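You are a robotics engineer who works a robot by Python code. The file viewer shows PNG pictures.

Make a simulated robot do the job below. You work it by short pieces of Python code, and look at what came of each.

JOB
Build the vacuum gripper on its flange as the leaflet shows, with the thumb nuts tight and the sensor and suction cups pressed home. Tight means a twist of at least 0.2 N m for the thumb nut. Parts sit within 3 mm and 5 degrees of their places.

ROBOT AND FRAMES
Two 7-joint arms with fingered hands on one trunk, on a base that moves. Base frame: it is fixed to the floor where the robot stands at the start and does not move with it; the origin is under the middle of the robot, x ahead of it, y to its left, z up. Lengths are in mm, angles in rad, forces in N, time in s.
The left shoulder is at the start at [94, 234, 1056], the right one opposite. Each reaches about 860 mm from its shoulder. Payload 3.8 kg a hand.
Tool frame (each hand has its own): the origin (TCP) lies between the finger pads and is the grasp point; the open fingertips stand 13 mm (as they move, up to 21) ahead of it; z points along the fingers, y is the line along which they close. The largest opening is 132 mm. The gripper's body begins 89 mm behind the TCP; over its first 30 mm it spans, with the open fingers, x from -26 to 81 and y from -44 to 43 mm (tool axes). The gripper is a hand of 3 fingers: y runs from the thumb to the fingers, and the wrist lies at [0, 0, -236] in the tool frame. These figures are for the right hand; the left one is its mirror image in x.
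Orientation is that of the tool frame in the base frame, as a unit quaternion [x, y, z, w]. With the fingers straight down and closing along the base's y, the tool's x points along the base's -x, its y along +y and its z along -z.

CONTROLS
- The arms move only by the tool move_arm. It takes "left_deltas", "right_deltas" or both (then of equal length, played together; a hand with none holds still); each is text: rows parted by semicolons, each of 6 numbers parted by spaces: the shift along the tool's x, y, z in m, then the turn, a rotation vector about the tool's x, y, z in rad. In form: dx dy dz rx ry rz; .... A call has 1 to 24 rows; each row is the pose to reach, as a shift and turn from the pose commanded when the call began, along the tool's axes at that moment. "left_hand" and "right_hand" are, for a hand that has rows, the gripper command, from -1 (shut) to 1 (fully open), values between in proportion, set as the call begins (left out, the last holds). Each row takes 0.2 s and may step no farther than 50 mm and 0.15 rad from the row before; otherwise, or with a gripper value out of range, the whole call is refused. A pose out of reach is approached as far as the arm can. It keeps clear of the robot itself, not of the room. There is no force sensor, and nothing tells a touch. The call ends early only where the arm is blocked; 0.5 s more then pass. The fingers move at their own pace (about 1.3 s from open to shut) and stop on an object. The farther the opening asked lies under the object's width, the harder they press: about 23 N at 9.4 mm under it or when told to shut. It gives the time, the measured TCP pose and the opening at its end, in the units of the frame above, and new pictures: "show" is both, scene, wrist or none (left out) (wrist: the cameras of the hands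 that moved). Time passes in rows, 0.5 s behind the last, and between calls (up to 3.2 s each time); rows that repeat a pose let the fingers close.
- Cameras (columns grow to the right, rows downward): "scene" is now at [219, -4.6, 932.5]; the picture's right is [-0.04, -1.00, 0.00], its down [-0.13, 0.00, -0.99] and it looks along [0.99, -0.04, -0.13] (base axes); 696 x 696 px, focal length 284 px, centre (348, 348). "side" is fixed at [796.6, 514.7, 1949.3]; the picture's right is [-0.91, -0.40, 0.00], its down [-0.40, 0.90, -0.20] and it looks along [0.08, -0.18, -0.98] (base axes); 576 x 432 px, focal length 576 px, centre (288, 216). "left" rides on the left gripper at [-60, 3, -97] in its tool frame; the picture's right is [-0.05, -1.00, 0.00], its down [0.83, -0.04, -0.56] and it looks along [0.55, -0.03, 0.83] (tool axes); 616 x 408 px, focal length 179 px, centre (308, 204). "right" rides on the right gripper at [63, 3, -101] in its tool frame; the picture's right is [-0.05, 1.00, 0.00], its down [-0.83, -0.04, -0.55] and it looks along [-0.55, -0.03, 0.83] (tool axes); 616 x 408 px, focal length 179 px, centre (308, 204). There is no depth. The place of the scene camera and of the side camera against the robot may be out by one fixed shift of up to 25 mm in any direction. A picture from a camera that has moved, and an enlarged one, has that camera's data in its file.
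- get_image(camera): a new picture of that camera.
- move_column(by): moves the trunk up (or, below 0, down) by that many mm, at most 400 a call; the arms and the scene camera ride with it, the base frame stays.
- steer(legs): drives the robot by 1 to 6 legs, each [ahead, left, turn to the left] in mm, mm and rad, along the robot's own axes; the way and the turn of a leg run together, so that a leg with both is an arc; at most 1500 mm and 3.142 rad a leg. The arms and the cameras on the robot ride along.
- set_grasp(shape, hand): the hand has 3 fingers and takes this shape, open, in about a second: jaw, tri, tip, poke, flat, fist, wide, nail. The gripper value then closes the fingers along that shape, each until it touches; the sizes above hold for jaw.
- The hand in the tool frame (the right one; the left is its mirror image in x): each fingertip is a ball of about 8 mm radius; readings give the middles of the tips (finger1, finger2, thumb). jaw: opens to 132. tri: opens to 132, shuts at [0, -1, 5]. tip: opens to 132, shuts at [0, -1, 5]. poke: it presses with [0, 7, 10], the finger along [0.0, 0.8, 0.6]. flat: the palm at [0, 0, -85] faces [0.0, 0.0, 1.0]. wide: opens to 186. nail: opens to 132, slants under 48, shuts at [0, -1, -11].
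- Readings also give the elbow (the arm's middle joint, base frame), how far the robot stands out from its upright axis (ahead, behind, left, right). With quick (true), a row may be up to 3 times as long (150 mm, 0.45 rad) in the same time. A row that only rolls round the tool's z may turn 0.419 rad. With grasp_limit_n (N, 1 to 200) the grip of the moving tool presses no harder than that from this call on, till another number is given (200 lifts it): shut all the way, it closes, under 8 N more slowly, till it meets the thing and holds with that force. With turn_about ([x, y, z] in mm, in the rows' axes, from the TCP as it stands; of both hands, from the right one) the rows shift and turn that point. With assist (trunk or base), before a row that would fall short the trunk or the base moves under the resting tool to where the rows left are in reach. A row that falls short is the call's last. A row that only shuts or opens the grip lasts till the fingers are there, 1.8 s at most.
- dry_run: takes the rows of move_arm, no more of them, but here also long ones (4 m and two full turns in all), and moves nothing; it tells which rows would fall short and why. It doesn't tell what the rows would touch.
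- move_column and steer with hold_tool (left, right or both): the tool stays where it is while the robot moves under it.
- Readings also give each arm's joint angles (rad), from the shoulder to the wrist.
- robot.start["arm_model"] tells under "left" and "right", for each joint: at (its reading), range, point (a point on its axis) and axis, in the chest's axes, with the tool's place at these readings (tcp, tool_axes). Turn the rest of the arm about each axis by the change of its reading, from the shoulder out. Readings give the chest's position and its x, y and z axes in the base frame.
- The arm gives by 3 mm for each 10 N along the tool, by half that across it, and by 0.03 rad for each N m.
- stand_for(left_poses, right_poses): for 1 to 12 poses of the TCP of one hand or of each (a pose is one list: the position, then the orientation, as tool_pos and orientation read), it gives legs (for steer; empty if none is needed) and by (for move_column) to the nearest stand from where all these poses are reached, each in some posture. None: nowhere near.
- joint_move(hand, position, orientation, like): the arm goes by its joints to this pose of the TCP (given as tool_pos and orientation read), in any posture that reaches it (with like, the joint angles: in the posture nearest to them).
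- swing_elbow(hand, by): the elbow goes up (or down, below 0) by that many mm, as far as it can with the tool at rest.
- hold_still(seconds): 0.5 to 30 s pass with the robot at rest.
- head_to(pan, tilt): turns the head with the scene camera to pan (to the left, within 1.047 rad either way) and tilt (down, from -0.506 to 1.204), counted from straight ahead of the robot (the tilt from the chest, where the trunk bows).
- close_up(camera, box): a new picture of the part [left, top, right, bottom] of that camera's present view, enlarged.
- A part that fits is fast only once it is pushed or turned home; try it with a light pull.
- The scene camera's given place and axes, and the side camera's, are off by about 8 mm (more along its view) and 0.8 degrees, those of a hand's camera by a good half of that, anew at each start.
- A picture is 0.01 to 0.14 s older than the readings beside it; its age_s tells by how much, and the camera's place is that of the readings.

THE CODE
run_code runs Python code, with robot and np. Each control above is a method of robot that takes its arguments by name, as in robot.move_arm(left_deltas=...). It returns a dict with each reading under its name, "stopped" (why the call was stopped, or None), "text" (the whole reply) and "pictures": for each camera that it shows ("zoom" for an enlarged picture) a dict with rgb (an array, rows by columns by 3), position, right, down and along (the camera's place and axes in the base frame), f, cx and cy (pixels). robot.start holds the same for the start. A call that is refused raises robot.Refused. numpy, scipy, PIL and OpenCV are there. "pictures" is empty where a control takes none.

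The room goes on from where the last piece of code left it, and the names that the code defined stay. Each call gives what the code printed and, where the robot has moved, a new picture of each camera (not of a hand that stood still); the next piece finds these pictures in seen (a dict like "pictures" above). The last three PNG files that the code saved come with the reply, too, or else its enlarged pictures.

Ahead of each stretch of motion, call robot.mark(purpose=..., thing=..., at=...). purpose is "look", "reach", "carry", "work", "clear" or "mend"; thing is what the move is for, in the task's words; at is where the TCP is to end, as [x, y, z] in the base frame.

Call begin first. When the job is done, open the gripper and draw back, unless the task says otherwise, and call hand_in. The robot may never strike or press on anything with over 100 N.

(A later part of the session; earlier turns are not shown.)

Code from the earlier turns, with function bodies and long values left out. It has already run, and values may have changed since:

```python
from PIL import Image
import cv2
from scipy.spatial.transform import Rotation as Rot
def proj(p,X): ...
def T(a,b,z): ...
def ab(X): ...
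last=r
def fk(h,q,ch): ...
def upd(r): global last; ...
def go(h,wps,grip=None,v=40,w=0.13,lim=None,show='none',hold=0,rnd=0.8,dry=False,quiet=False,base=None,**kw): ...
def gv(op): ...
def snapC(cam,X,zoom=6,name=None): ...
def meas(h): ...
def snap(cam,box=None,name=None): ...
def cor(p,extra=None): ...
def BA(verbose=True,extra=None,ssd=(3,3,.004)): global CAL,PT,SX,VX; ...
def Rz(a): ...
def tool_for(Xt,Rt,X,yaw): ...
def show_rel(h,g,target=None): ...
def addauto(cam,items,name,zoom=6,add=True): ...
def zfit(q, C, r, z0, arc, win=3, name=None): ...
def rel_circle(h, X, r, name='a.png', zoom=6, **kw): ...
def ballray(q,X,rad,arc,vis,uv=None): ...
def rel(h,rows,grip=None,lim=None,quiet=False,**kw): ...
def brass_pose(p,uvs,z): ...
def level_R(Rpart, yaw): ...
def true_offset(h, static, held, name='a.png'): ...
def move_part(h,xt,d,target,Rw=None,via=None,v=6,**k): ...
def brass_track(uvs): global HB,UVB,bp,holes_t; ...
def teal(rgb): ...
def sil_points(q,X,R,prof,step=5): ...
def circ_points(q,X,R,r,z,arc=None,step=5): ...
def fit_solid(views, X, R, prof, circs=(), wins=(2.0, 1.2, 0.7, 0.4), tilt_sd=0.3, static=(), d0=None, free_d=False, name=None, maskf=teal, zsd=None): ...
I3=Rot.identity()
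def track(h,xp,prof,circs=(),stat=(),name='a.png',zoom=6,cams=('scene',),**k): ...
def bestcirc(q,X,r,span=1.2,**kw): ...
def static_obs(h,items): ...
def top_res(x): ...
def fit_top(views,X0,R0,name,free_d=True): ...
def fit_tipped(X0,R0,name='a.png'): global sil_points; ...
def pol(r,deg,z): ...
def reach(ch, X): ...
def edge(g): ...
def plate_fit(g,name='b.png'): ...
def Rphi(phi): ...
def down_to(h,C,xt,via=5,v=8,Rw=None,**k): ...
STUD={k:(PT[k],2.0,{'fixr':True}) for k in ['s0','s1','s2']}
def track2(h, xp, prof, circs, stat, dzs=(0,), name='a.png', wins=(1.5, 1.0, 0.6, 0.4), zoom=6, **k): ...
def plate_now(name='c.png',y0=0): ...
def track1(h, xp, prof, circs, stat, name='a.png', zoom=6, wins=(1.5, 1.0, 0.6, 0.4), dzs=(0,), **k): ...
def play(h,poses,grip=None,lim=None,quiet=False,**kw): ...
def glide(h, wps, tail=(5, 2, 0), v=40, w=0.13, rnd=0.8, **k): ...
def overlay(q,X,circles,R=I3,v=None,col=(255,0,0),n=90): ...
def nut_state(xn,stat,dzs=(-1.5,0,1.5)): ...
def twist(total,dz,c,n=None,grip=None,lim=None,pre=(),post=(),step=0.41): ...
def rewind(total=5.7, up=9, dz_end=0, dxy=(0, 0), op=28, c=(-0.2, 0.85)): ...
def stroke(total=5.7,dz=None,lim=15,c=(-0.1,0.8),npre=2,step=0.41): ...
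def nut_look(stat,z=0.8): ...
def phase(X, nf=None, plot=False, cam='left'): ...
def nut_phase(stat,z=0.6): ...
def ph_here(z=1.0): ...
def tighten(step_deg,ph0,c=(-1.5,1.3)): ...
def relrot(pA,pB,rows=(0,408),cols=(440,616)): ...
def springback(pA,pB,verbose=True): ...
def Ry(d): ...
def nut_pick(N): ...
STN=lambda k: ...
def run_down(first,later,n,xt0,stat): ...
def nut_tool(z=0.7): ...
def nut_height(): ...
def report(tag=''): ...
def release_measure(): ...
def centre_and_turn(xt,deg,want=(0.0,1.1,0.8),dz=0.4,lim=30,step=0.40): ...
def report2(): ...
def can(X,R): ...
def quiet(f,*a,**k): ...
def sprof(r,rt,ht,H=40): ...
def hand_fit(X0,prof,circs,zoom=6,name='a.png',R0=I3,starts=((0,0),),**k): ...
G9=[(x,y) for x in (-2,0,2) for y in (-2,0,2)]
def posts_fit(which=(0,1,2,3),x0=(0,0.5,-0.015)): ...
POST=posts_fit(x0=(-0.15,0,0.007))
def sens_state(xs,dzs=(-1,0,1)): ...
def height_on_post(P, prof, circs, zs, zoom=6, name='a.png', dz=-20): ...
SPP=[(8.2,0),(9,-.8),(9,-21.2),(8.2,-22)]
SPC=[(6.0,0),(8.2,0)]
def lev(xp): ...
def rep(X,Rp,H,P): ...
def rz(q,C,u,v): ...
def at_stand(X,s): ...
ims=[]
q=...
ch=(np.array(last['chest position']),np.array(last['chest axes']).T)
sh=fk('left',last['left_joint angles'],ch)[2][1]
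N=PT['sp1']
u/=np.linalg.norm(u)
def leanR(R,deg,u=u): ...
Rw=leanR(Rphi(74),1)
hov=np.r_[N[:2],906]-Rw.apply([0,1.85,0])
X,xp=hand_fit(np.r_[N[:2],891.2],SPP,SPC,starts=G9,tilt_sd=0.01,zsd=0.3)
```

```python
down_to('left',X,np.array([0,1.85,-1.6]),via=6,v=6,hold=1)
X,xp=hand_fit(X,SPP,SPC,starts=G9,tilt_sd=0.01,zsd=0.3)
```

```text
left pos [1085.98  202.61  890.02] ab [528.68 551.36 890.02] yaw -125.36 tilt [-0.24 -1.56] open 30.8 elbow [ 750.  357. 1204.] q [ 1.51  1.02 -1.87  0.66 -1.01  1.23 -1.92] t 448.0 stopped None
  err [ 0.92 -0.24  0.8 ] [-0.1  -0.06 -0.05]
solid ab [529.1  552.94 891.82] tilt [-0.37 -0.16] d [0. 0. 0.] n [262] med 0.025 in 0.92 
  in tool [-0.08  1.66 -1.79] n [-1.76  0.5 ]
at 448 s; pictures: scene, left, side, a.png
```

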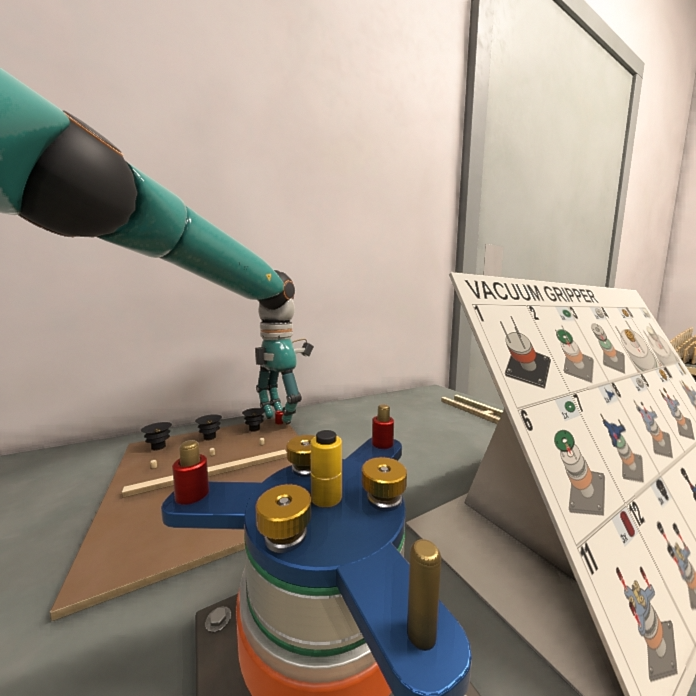

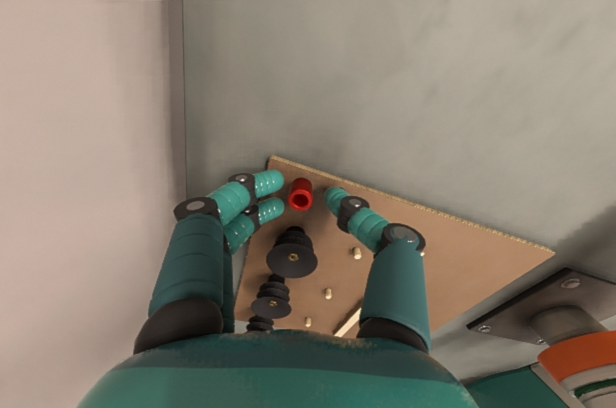

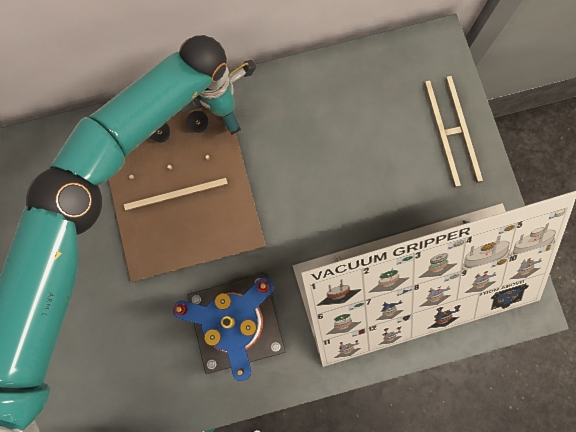

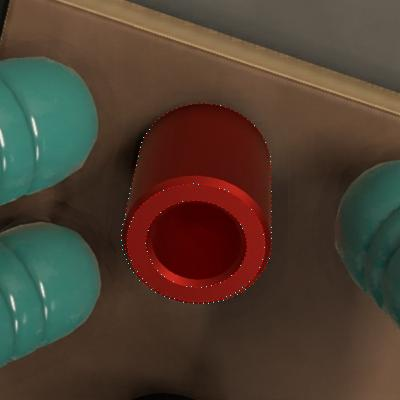

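```python
rel('left',[[0,0,0]]*4,grip=-1,lim=8)
t,R=meas('left')
X,xp=hand_fit(t+R.apply([0,1.8,-2.2]),SPP,SPC,starts=G9,tilt_sd=0.1,zsd=0.3,name='b.png')
P=POST[3]; Rw=level_R(xp[1],np.radians(-51.5-62)); xt=xp[0]
tp=np.r_[P[:2],1016.7+6+22]-Rw.apply(xt)
wps=[(t+[0,0,45],R),(T(590,400,1020),Rw),(T(618,260,1060),Rw),(T(610,135,1060),Rw),(tp+[0,0,6],Rw),(tp,Rw)]
go('left',wps,v=40,dry=True)
```

```text
left pos [1085.99  202.73  890.13] ab [528.76 551.27 890.13] yaw -125.35 tilt [-0.22 -1.56] open 10.8 elbow [ 750.  357. 1204.] q [ 1.51  1.02 -1.87  0.66 -1.01  1.23 -1.92] t 449.9 stopped None
  tips [[-11.8, 12.2, 4.9], [12.2, 10.8, 5.3], [-0.6, -13.4, 4.3]]
solid ab [528.18 553.04 892.42] tilt [ 0.99 -0.19] d [0. 0. 0.] n [194] med 0.019 in 0.97 
  in tool [-1.1   1.56 -2.25] n [-0.98  1.63]
16 every row is in reach
left fingertips at the last pose, as now bent (base frame): [[855.0, 603.0, 1040.0], [863.0, 625.0, 1040.0], [835.0, 624.0, 1040.0]]
at 450 s; pictures: scene, left, side, b.png
```

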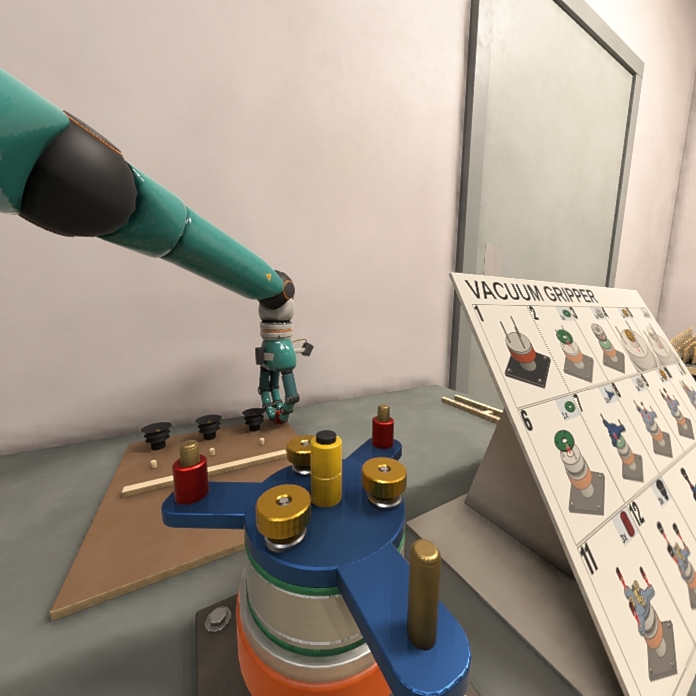

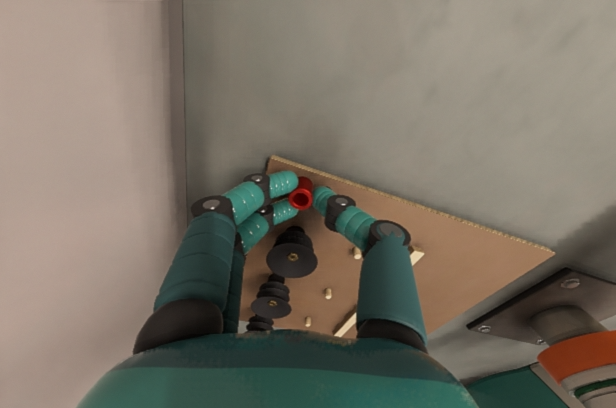

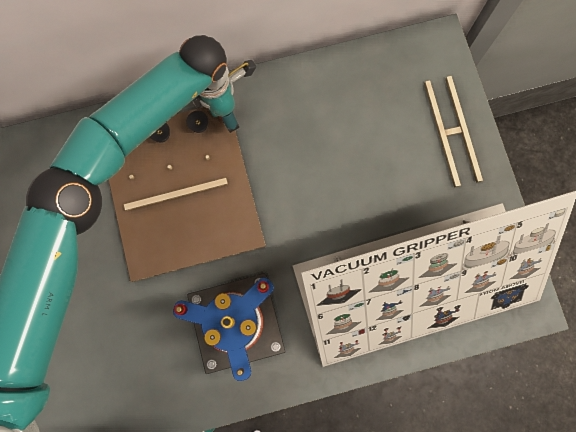

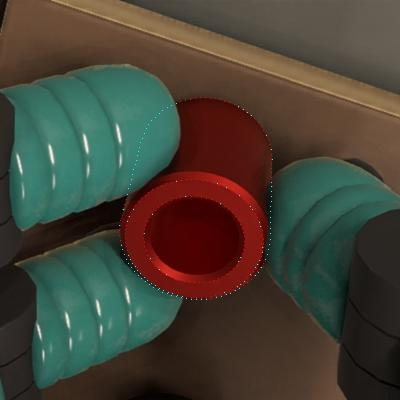

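```python
robot.mark(purpose='carry',thing='spacer',at=[float(v) for v in np.r_[tp[:2],1029]])
go('left',wps[:-1]+[(tp+[0,0,2],Rw),(tp,Rw)],v=38,hold=2)
print(last['chest position'])
X,Rp,d,xp=track2('left',xp,SPP,SPC,[STUD['s1'],STUD['s2']],dzs=(0,1,-1),tilt_sd=0.1); rep(X,Rp,22,P)
```

```text
left pos [ 849.79  616.49 1044.06] ab [ 601.49   80.42 1044.06] yaw -113.69 tilt [ 0.9  -1.45] open 10.7 elbow [ 763.  293. 1398.] q [ 2.3   1.05 -1.83  2.31 -1.13  1.14 -0.05] t 454.4 stopped None
  err [ 2.14 -2.38  1.67] [ 0.1   0.2  -0.21]
[877.5, 944.0, 1182.8]
  static [-0.48  0.85] 0.02
  static [-0.52  0.65] 0.02
   0 solid ab [ 601.87   81.06 1045.71] tilt [0.71 0.88] d [-0.12  1.31 -0.54] n [182, 402] med 0.030 in 0.93
   1 solid ab [ 601.87   81.06 1045.71] tilt [0.7  0.88] d [-0.12  1.32 -0.55] n [182, 401] med 0.029 in 0.93
   -1 solid ab [ 601.07   81.55 1046.42] tilt [0.3  0.52] d [-0.26  0.78 -0.44] n [181, 164] med 0.036 in 0.80
best 0 in tool [-1.14  1.43 -2.14]
bottom rel post [0.39 2.11] z 1023.71 top rel [0.81 2.01] tilt [0.71 0.88]
at 454 s; pictures: scene, left, side, a.png
```

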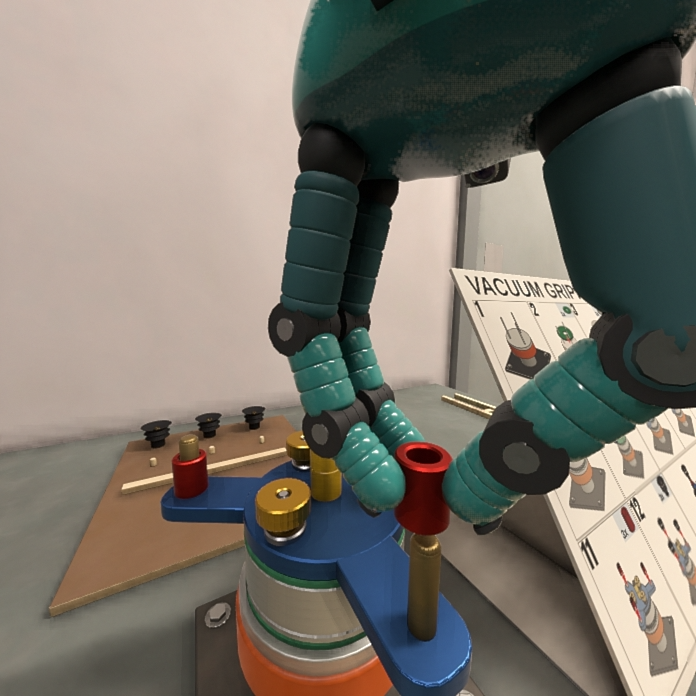

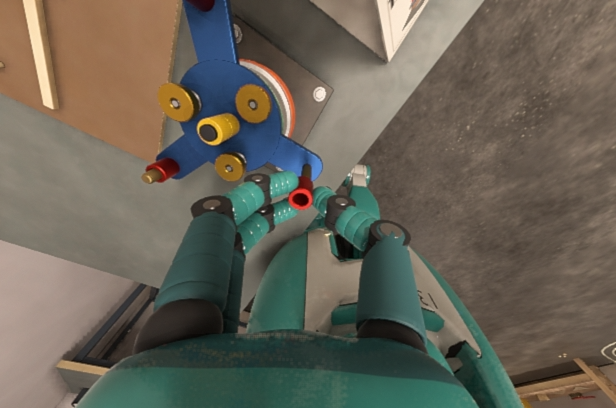

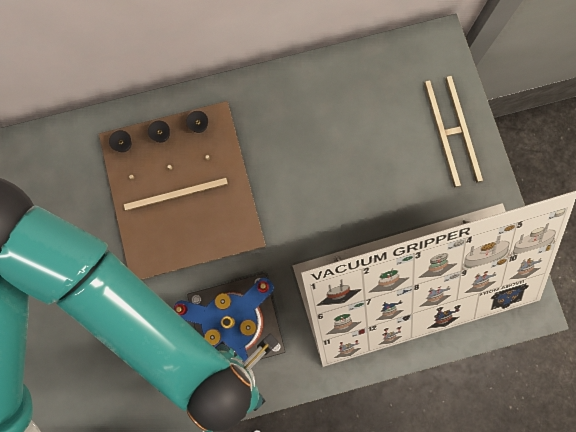

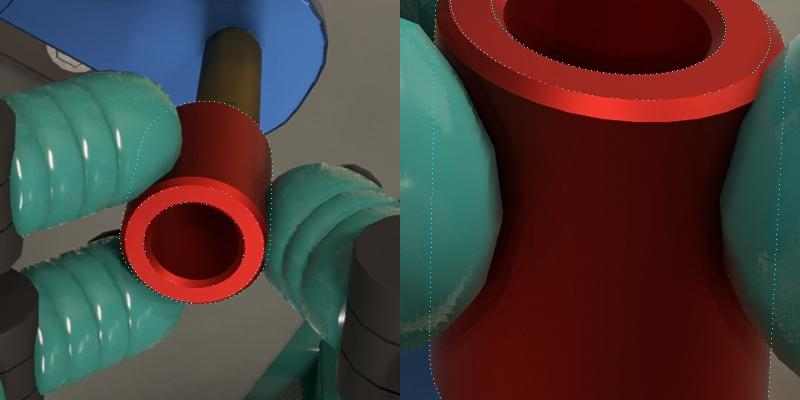

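```python
Rw=lev(xp)
move_part('left',xp[0],d,np.r_[P[:2]+ (X-P)[:2]*0.15,1016.7+1.2+22],Rw=Rw,v=3,hold=1)
X,Rp,d,xp=track2('left',xp,SPP,SPC,[STUD['s1'],STUD['s2']],dzs=(0,-1),tilt_sd=0.1); rep(X,Rp,22,P);print(last['chest position'])
```

```text
left pos [ 847.23  616.91 1039.87] ab [ 599.74   78.5  1039.87] yaw -113.78 tilt [ 1.77 -0.78] open 10.7 elbow [ 758.  288. 1401.] q [ 2.26  1.02 -1.84  2.29 -1.13  1.13 -0.06] t 456.1 stopped None
  err [-0.99 -0.53  1.6 ] [-0.21 -0.16 -0.06]
  static [0.07 1.72] 0.02
  static [-0.22  1.42] 0.03
   0 solid ab [ 600.34   79.25 1041.69] tilt [-0.65 -0.1 ] d [ 0.32  1.64 -0.82] n [183, 178] med 0.036 in 0.77
   -1 solid ab [ 599.87   79.34 1042.55] tilt [-0.7  0. ] d [ 0.14  1.55 -0.45] n [182, 121] med 0.035 in 0.83
best 0 in tool [-1.45  1.41 -2.6 ]
bottom rel post [-0.5   0.33] z 1019.69 top rel [-0.72  0.2 ] tilt [-0.65 -0.1 ]
[877.8, 948.4, 1185.8]
at 456 s; pictures: scene, left, side, a.png
```

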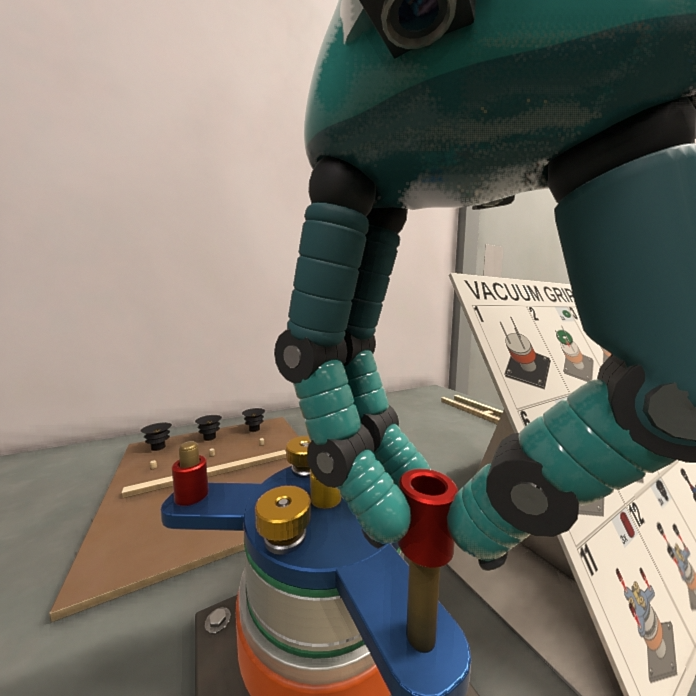

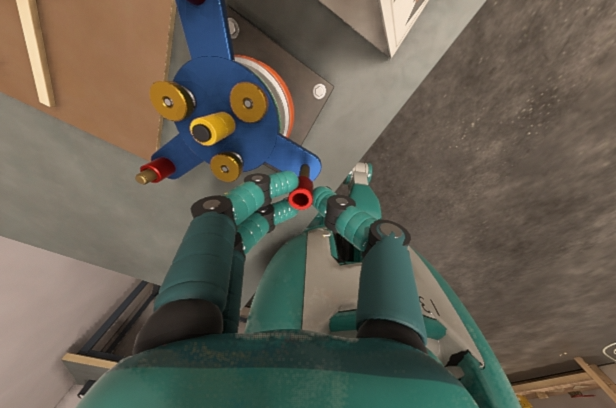

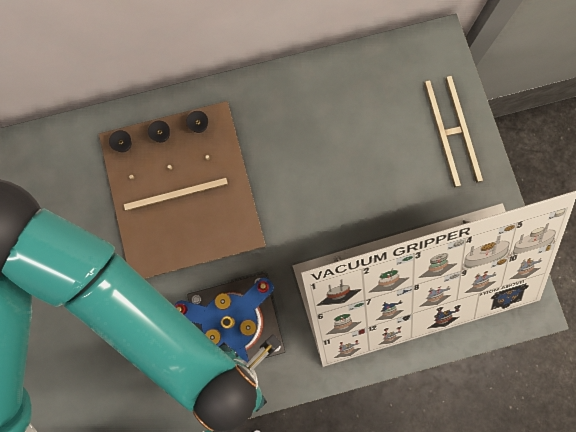

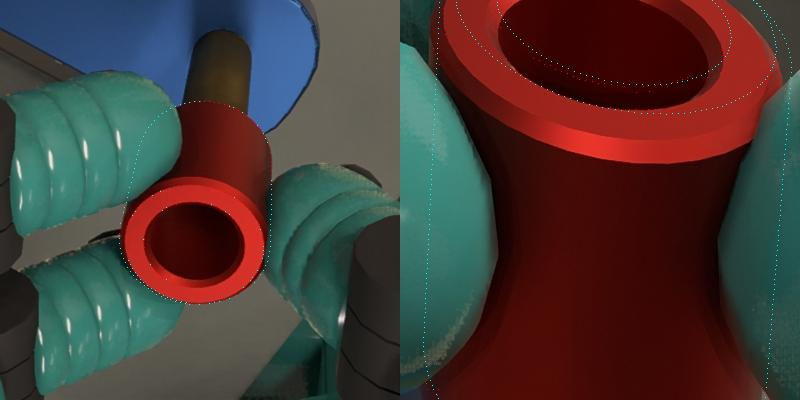

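```python
def track3(xp,prof,circs,stat,zs=3,zh=6,starts=((0,0,0),),name='a.png',wins=(1.5,1.0,0.6,0.4),**k):
    t,R=meas('left');X0=t+R.apply(xp[0]);Xm=X0+(R*xp[1]).apply([0,0,np.mean([z for r,z in prof])]);vw=[cor(snapC('left',Xm,zh)),cor(snapC('scene',Xm,zs))]
    st=static_obs('left',stat);res=[]
    for i,s in enumerate(starts):
        s=np.array(s,float)
        o,txt=quiet(fit_solid,vw,X0+s,R*xp[1],prof,circs,free_d=True,d0=s,static=st,name='tmp%d.jpg'%i,wins=wins,**k)
        n=eval(txt.split(' n ')[1].split(' med')[0]);sc=float(txt.split()[-1])*sum(n);res.append((sc,i,o,txt))
    res.sort(key=lambda x:-x[0])
    for x in res[:3]: print('  ',round(x[0]),x[3])
    sc,i,(X,Rw,d),txt=res[0];Image.open('tmp%d.jpg'%i).save(name)
    xp=(R.inv().apply(X-d-t),R.inv()*Rw);print('in tool',xp[0],np.degrees(xp[1].apply([0,0,1])[:2]));return X,Rw,d,xp
ST=[(0,0,0),(0,0,-1.5),(0,0,1.5),(0,1.5,-1),(1.5,0,0),(-1.5,0,0),(0,-1.5,0)]
xp=(np.array([-1.14,1.43,-2.14]),xp[1])
X,Rp,d,xp=track3(xp,SPP,SPC,[STUD['s1'],STUD['s2']],starts=ST,tilt_sd=0.1); rep(X,Rp,22,P)
q=cor(snapC('scene',np.r_[P[:2],1005],2.5));v=overlay(q,np.r_[P[:2],1016.7],[(5,-32.9),(5,-12)],n=40);v=overlay(q,X,SPP,R=Rp,v=v,col=(0,255,255),n=40);Image.fromarray(v).save('b.png')
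```

```text
static [0.07 1.72] 0.02
  static [-0.22  1.42] 0.03
   356 solid ab [ 600.97   79.13 1040.61] tilt [-0.23 -0.06] d [ 0.49  1.69 -1.09] n [182, 193] med 0.041 in 0.95
   355 solid ab [ 600.97   79.13 1040.61] tilt [-0.23 -0.07] d [ 0.49  1.69 -1.09] n [182, 192] med 0.041 in 0.95
   242 solid ab [ 600.34   79.33 1041.7 ] tilt [-0.55 -0.22] d [ 0.39  1.64 -0.91] n [180, 98] med 0.024 in 0.87
in tool [-0.95  1.43 -1.79] [-0.15  1.75]
bottom rel post [-0.01  0.12] z 1018.61 top rel [-0.09  0.08] tilt [-0.23 -0.06]
at 456 s; pictures: a.png, b.png
```

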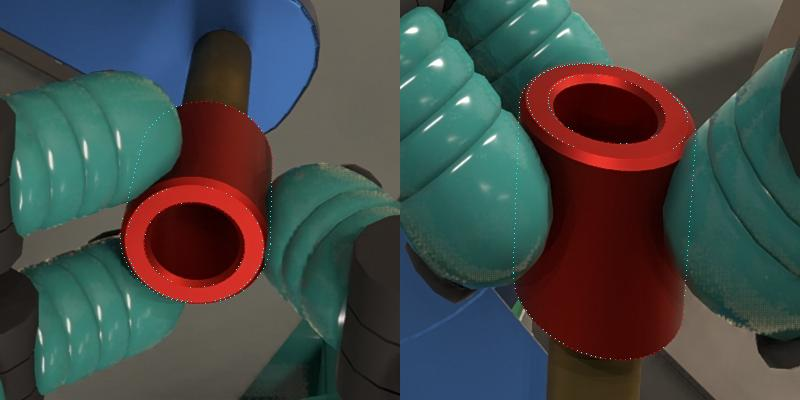

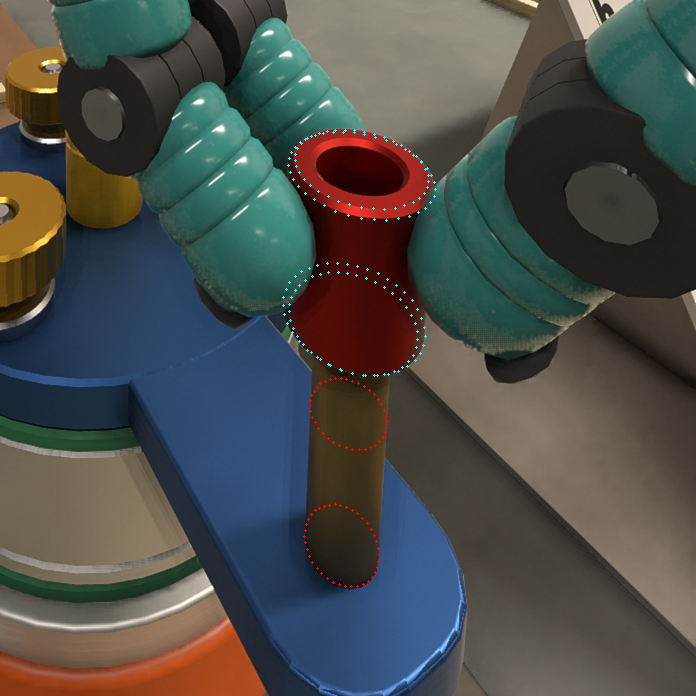

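```python
t,R=meas('left')
go('left',[(t+[0,0,-9],R)],v=3,rnd=0)
X,Rp,d,xp=track3(xp,SPP,SPC,[STUD['s1'],STUD['s2']],starts=ST,tilt_sd=0.1); rep(X,Rp,22,P);print(last['chest position'],last['left_fingertips'])
```

```text
left pos [ 847.22  617.78 1029.75] ab [ 600.28   77.82 1029.75] yaw -113.79 tilt [ 1.76 -0.8 ] open 9.5 elbow [ 755.  287. 1395.] q [ 2.25  1.01 -1.85  2.3  -1.16  1.11 -0.04] t 457.0 stopped None
  err [-0.    0.86 -1.12] [-0.02  0.01 -0.01]
  static [0.51 0.88] 0.02
  static [0.69 0.94] 0.01
   264 solid ab [ 601.62   80.3  1032.21] tilt [ 4.61 -2.11] d [0.33 0.91 0.49] n [132, 137] med 0.034 in 0.98
   263 solid ab [ 601.62   80.31 1032.21] tilt [ 4.6  -2.11] d [0.34 0.91 0.48] n [132, 136] med 0.035 in 0.98
   263 solid ab [ 601.61   80.31 1032.21] tilt [ 4.6  -2.11] d [0.34 0.91 0.48] n [132, 136] med 0.036 in 0.98
in tool [-0.93  2.95 -1.87] [-0.09  6.99]
bottom rel post [-0.32 -0.48] z 1010.29 top rel [0.56 1.25] tilt [ 4.61 -2.11]
[877.9, 948.4, 1185.8] [[-12.1, 10.3, 3.9], [11.8, 8.4, 4.6], [0.5, -11.3, 2.3]]
at 457 s; pictures: scene, left, side, a.png
```

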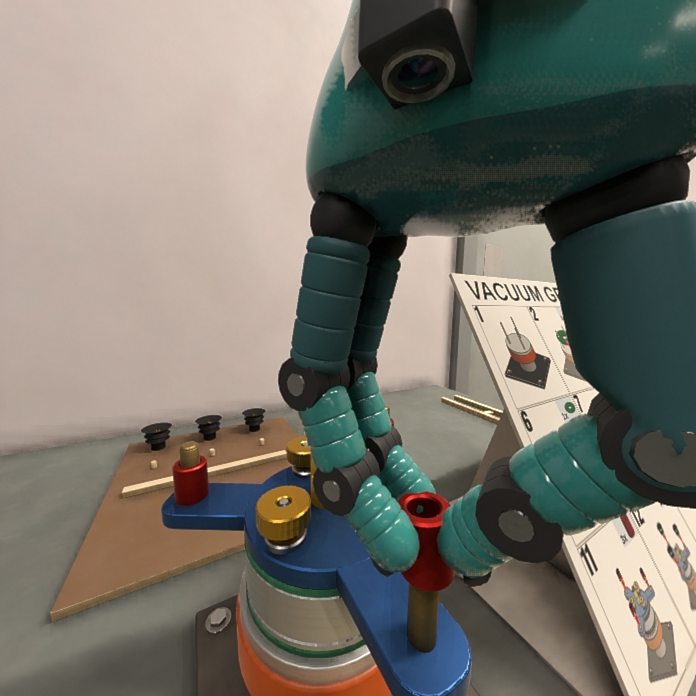

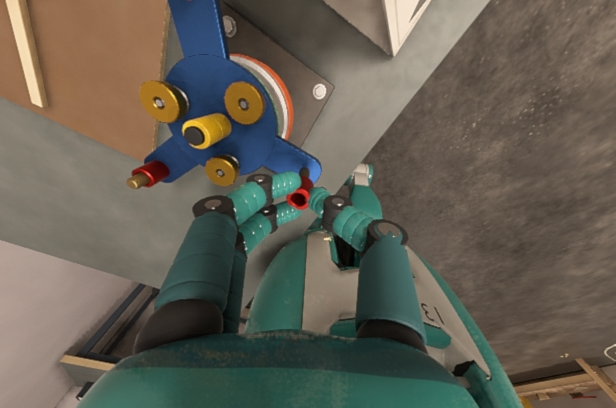

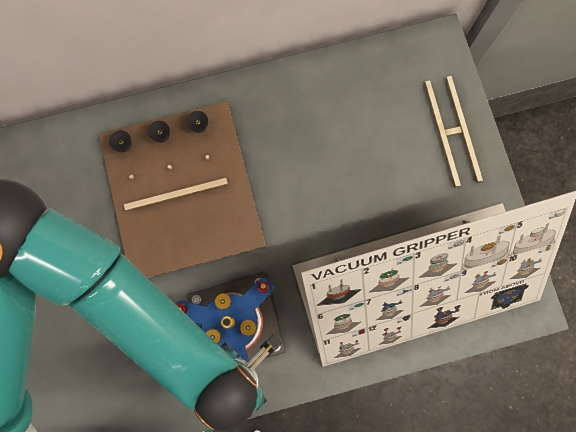

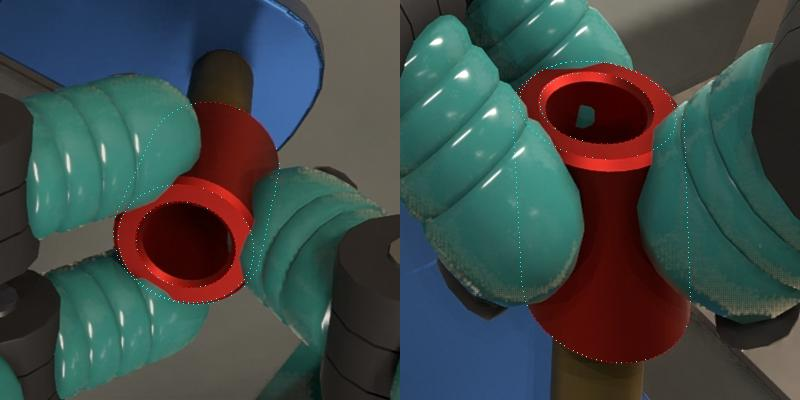

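```python
t,R=meas('left')
go('left',[(t+[0,0,-1],R)],v=3,rnd=0,hold=2,grip=gv(19))
height_on_post(P,SPP,SPC,[1004.7,1005.7,1006.7],dz=-11,name='b.png',zoom=3)
```

```text
left pos [ 847.47  618.06 1029.03] ab [ 600.64   77.75 1029.03] yaw -113.77 tilt [ 1.86 -0.76] open 17.4 elbow [ 756.  286. 1393.] q [ 2.25  1.   -1.85  2.3  -1.16  1.11 -0.04] t 458.1 stopped None
  err [0.24 0.28 0.28] [ 0.04 -0.1   0.02]
  top z 1005.36 side 0.16 tilt [-0.03  0.26] score 262
at 458 s; pictures: scene, left, side, b.png
```

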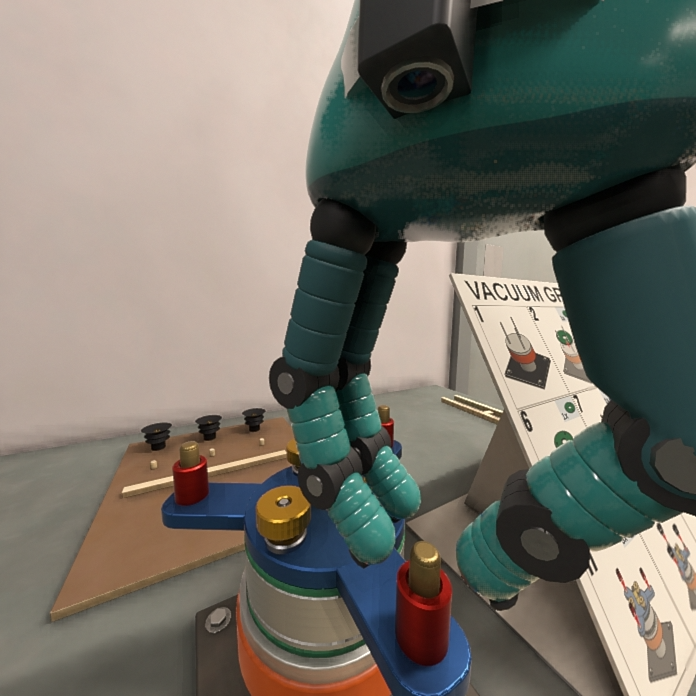

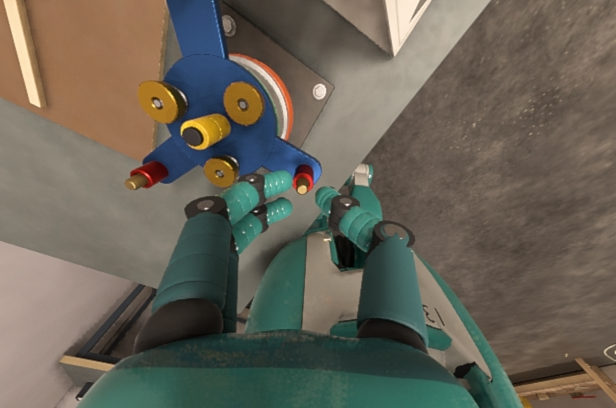

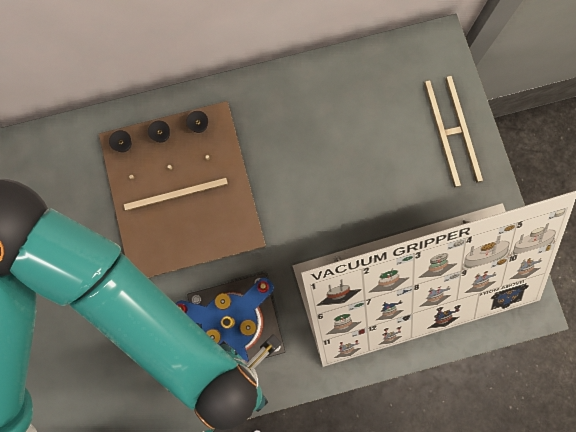

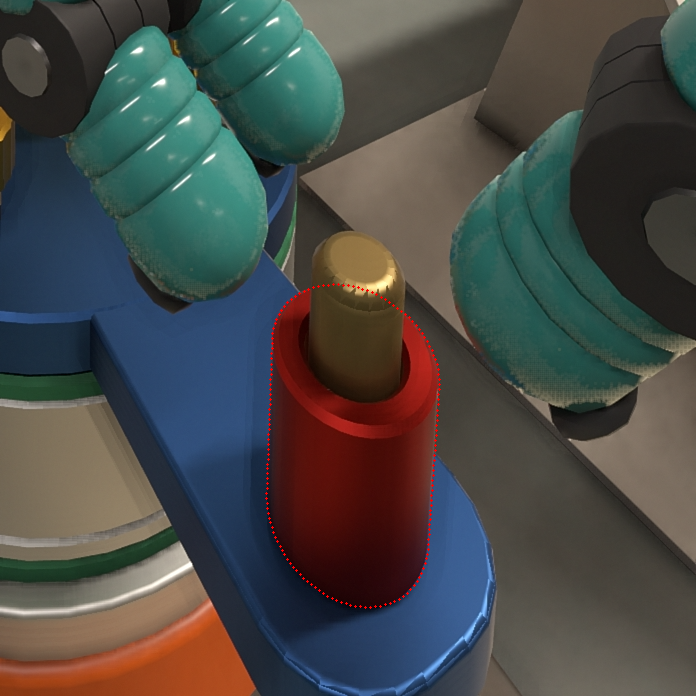

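```python
CUPP=[(20.7,0),(17.7,-11),(16.8,-19),(9.8,-34)]; CUPC=[(20.7,0)]
t,R=meas('left'); N=PT['cup3']
Rw=Rphi(78); hov=np.r_[N[:2],920]-Rw.apply([0,1.3,0])
robot.mark(purpose='reach',thing='suction cup',at=[float(v) for v in np.r_[hov[:2],892.5]])
glide('left',[(t+[0,0,22],R),(T(612,150,1055),R),(T(618,270,1050),Rphi(66)),(T(585,500,960),Rw),(hov,Rw)],tail=(4,0,0),v=42,grip=gv(52))
X0=np.r_[N[:2],903.5]
q=cor(snapC('left',X0-[0,0,12],4));v=overlay(q,X0,CUPP,n=60);Image.fromarray(v).save('a.png')
```

```text
left pos [1121.4   241.96  917.21] ab [580.89 542.62 917.21] yaw -129.31 tilt [-0.11 -0.03] open 52.5 elbow [ 813.  376. 1247.] q [ 1.63  1.25 -1.95  1.02 -1.04  1.19 -1.89] t 462.5 stopped None
  err [ 2.58  0.66 -2.79] [-0.03  0.11  0.19]
at 462 s; pictures: scene, left, side, a.png
```

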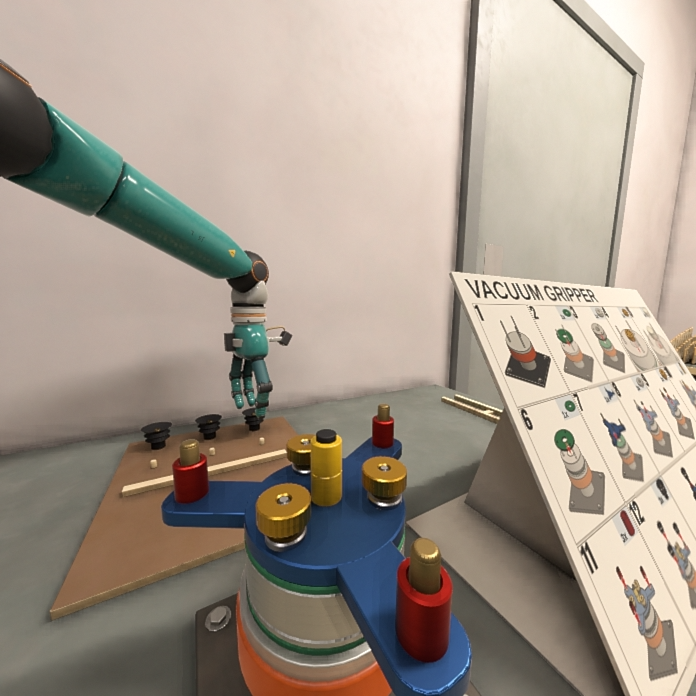

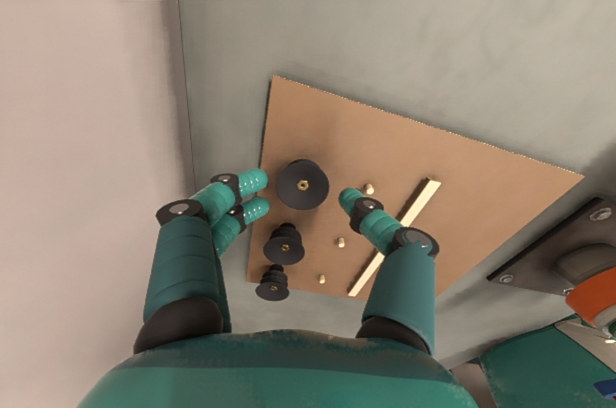

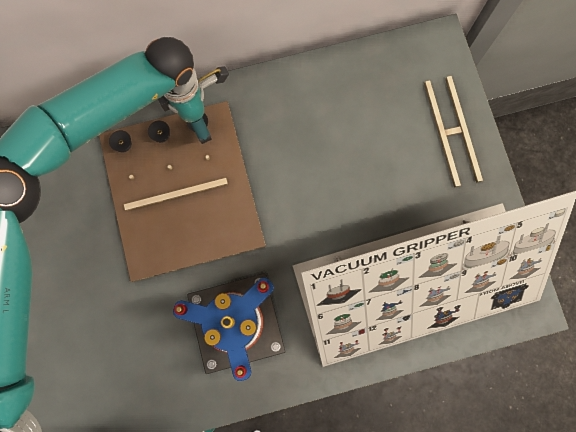

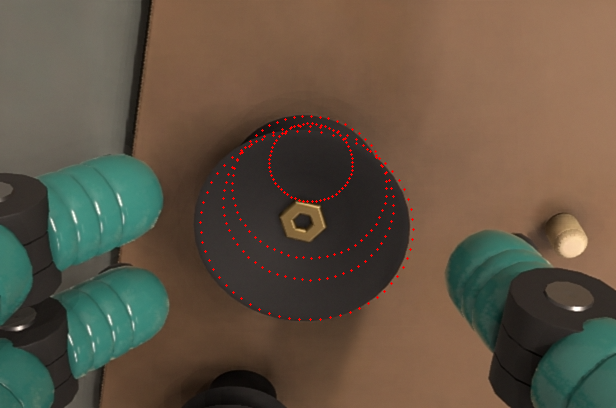

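```python
C2=np.r_[PT['cup2'][:2],903.5]
vw=[cor(snapC('left',C2-[0,0,15],6)),cor(snapC('scene',C2-[0,0,15],6))]
for r_ in (20.0,20.4,20.7,21.0,21.4):
    o,txt=quiet(fit_solid,vw,C2,I3,None,[(r_,0)],wins=(2,1.2,.7,.4),tilt_sd=0.002);print(r_,txt)
ims=[]
for q in vw:
    v=q['rgb'].copy();v=(255*(v/255.)**0.6).astype(np.uint8);q2=dict(q);q2['rgb']=v
    v=overlay(q2,o[0]*0+quiet(fit_solid,vw,C2,I3,None,[(20.7,0)],tilt_sd=0.002)[0][0],CUPP,n=36);u_,w_=proj(q,C2-[0,0,15]).ravel().astype(int);ims.append(cv2.resize(v[max(0,w_-200):max(0,w_-200)+400,u_-200:u_+200],(800,800)))
Image.fromarray(np.hstack(ims)).save('a.png')
```

```text
20.0 solid ab [652.9  542.75 904.61] tilt [-0.95 -1.81] d [0. 0. 0.] n [108, 65] med 0.061 in 0.71
20.4 solid ab [654.   542.86 903.91] tilt [-1.35 -0.49] d [0. 0. 0.] n [122, 75] med 0.071 in 0.63
20.7 solid ab [654.07 543.24 903.83] tilt [-0.86 -0.29] d [0. 0. 0.] n [147, 79] med 0.073 in 0.68
21.0 solid ab [654.08 543.36 903.82] tilt [-0.01 -0.01] d [0. 0. 0.] n [150, 79] med 0.033 in 0.87
21.4 solid ab [654.37 543.13 903.67] tilt [0.84 0.31] d [0. 0. 0.] n [148, 79] med 0.059 in 0.67
at 462 s; pictures: a.png
```

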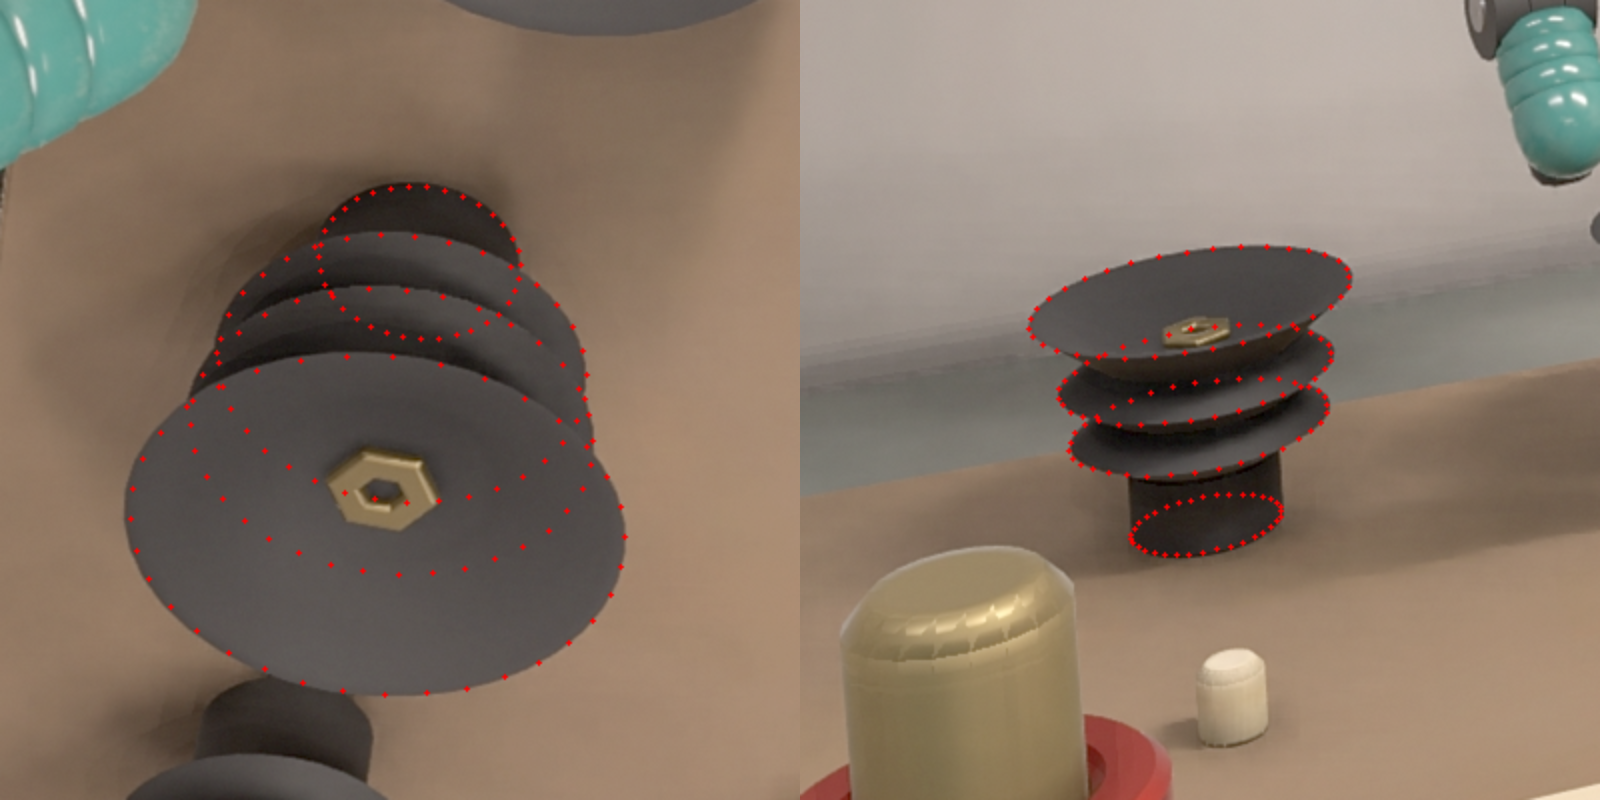

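```python
_cp=globals().get('_cp',circ_points)
OCC=[(21,0),(17.85,-11),(16.8,-19)]
def circ_points(q,X,R,r,z,*a):
    if not a or a[0]!='occ': return _cp(q,X,R,r,z,*a)
    M,Nn=_cp(q,X,R,r,z)
    o=R.inv().apply(q['position']-X);ok=np.ones(len(M),bool)
    for ro,zo in OCC:
        if zo>z+2:
            k=(zo-M[:,2])/(o[2]-M[:,2]);Y=M+(o-M)*k[:,None];ok&=np.hypot(Y[:,0],Y[:,1])>ro+0.8
    near=(M[:,:2]@o[:2])/(np.linalg.norm(o[:2])*r)
    ok&=near>(0.0 if z<-30 else -0.25)
    return M[ok],Nn[ok]
Xc=np.r_[T(654.08,543.36,0)[:2],903.82]
for (z0,rs) in [(-11,(17.4,17.7,17.85,18.1)),(-19,(16.4,16.8,17.1)),(-34.4,(9.5,9.8,10.0,10.3))]:
    for r_ in rs:
        o,txt=quiet(fit_solid,vw,Xc,I3,None,[(r_,z0,'occ')],wins=(1.0,.7,.4),tilt_sd=0.0005);print(z0,r_,np.round(ab(o[0])-ab(Xc),2),txt.split(' n ')[1])
```

```text
-11 17.4 [-0.24  0.12 -0.46] [48, 38] med 0.062 in 0.69
-11 17.7 [-0.18  0.   -0.2 ] [49, 39] med 0.048 in 0.86
-11 17.85 [-0.16 -0.01 -0.08] [50, 39] med 0.045 in 0.95
-11 18.1 [ 0.03 -0.06  0.05] [53, 40] med 0.061 in 0.77
-19 16.4 [-0.34 -0.02 -0.41] [52, 36] med 0.055 in 0.74
-19 16.8 [-0.2   0.03 -0.12] [55, 37] med 0.041 in 0.92
-19 17.1 [ 0.08 -0.05 -0.01] [57, 37] med 0.058 in 0.82
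-34.4 9.5 [-0.13  0.03 -0.51] [30, 18] med 0.055 in 0.92
-34.4 9.8 [-0.02  0.01 -0.22] [32, 19] med 0.054 in 0.88
-34.4 10.0 [ 0.15 -0.01 -0.07] [32, 19] med 0.028 in 0.79
-34.4 10.3 [ 0.35 -0.13  0.06] [34, 19] med 0.082 in 0.64
at 462 s; pictures: none, as the robot has not moved
```

```python
CC=[(21,0),(17.85,-11.05,'occ'),(16.8,-19.05,'occ'),(10,-34.45,'occ')]; CH=34.45
def cup_hand(X0,R0=I3,zoom=4,name='a.png',starts=G9,**k):
    t,R=meas('left');q=cor(snapC('left',X0+R0.apply([0,0,-8]),zoom));best=None;k.setdefault('wins',(2,1.2,.7,.4))
    for dx,dy in starts:
        (X,Rw,_),txt=quiet(fit_solid,[q],X0+R.apply([dx,dy,0]),R0,None,CC,name='tmp0.jpg',**k);sc=float(txt.split()[-1])*eval(txt.split(' n ')[1].split(' med')[0])[0]
        if best is None or sc>best[0]: best=(sc,X,Rw,txt,np.array(Image.open('tmp0.jpg')))
    sc,X,Rw,txt,im=best;Image.fromarray(im).save(name);xp=(R.inv().apply(X-t),R.inv()*Rw);print(txt,'\n  in tool',xp[0],'n',np.degrees(xp[1].apply([0,0,1])[:2]));return X,xp
X,xp=cup_hand(np.r_[N[:2],903.8],tilt_sd=0.005,zsd=0.3,name='b.png')
GT=np.array([0,1.3,4.5-15.05])
if np.linalg.norm((X-N)[:2])<3:
    down_to('left',X,GT,via=16,v=8,hold=1)
    X,xp=cup_hand(X,tilt_sd=0.005,zsd=0.3)
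```

```text
solid ab [578.81 543.7  904.01] tilt [0.19 0.38] d [0. 0. 0.] n [162] med 0.028 in 0.96 
  in tool [-2.24  0.63 13.2 ] n [ 0.32 -0.16]
left pos [1118.05  241.88  892.41] ab [578.22 540.59 892.41] yaw -129.35 tilt [-0.22 -0.06] open 52.5 elbow [ 807.  377. 1237.] q [ 1.58  1.22 -1.94  1.   -1.04  1.15 -1.89] t 463.7 stopped None
  err [-1.37  1.24 -1.05] [-0.03  0.11 -0.05]
solid ab [578.85 543.35 903.12] tilt [0.37 0.45] d [0. 0. 0.] n [212] med 0.025 in 0.98 
  in tool [ -0.01   2.81 -10.71] n [ 0.4  -0.13]
at 464 s; pictures: scene, left, side, b.png, a.png
```

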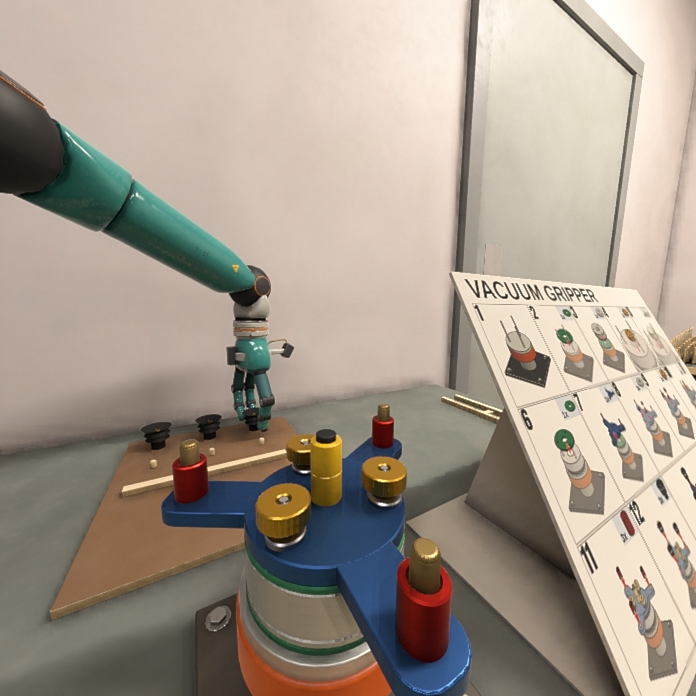

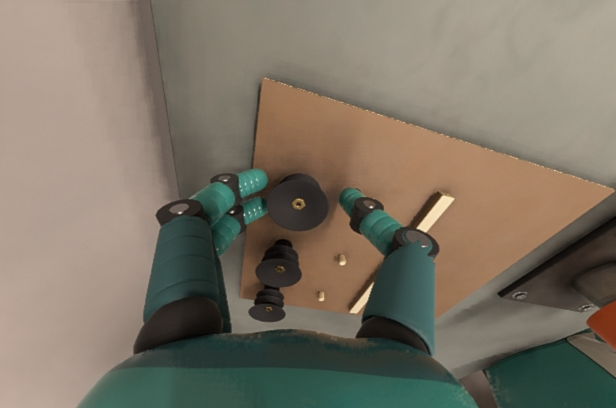

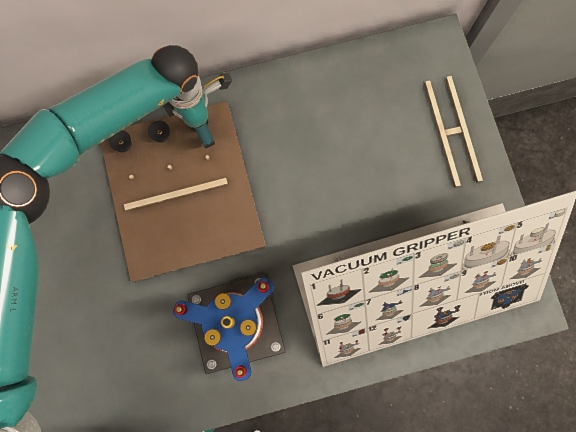

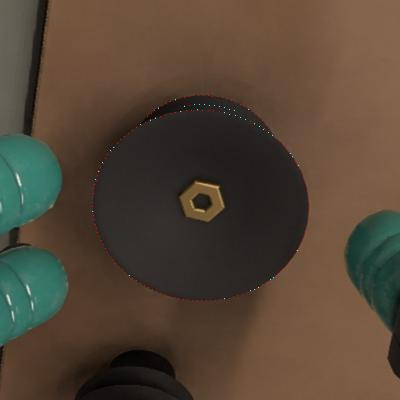

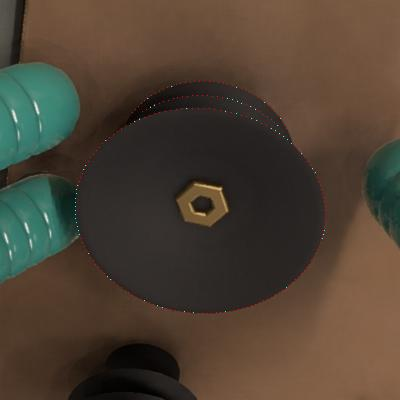

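```python
rel('left',[[0,0,0]]*4,grip=-1,lim=10)
t,R=meas('left')
X,xp=cup_hand(t+R.apply([0,1.6,-10.7]),tilt_sd=0.1,zsd=0.5)
q=snapC('scene',X-[0,0,10],6,name='b.png')
```

```text
left pos [1118.15  241.97  892.41] ab [578.35 540.58 892.41] yaw -129.34 tilt [-0.22 -0.07] open 29.4 elbow [ 807.  376. 1236.] q [ 1.58  1.22 -1.94  1.   -1.04  1.15 -1.89] t 465.9 stopped None
  tips [[-12.1, 21.4, 4.7], [12.1, 22.3, 4.9], [0.4, -21.9, 3.3]]
solid ab [578.69 542.3  904.25] tilt [0.79 0.49] d [0. 0. 0.] n [166] med 0.021 in 0.96 
  in tool [ -0.07   1.72 -11.85] n [0.69 0.17]
at 466 s; pictures: scene, left, side, a.png, b.png
```

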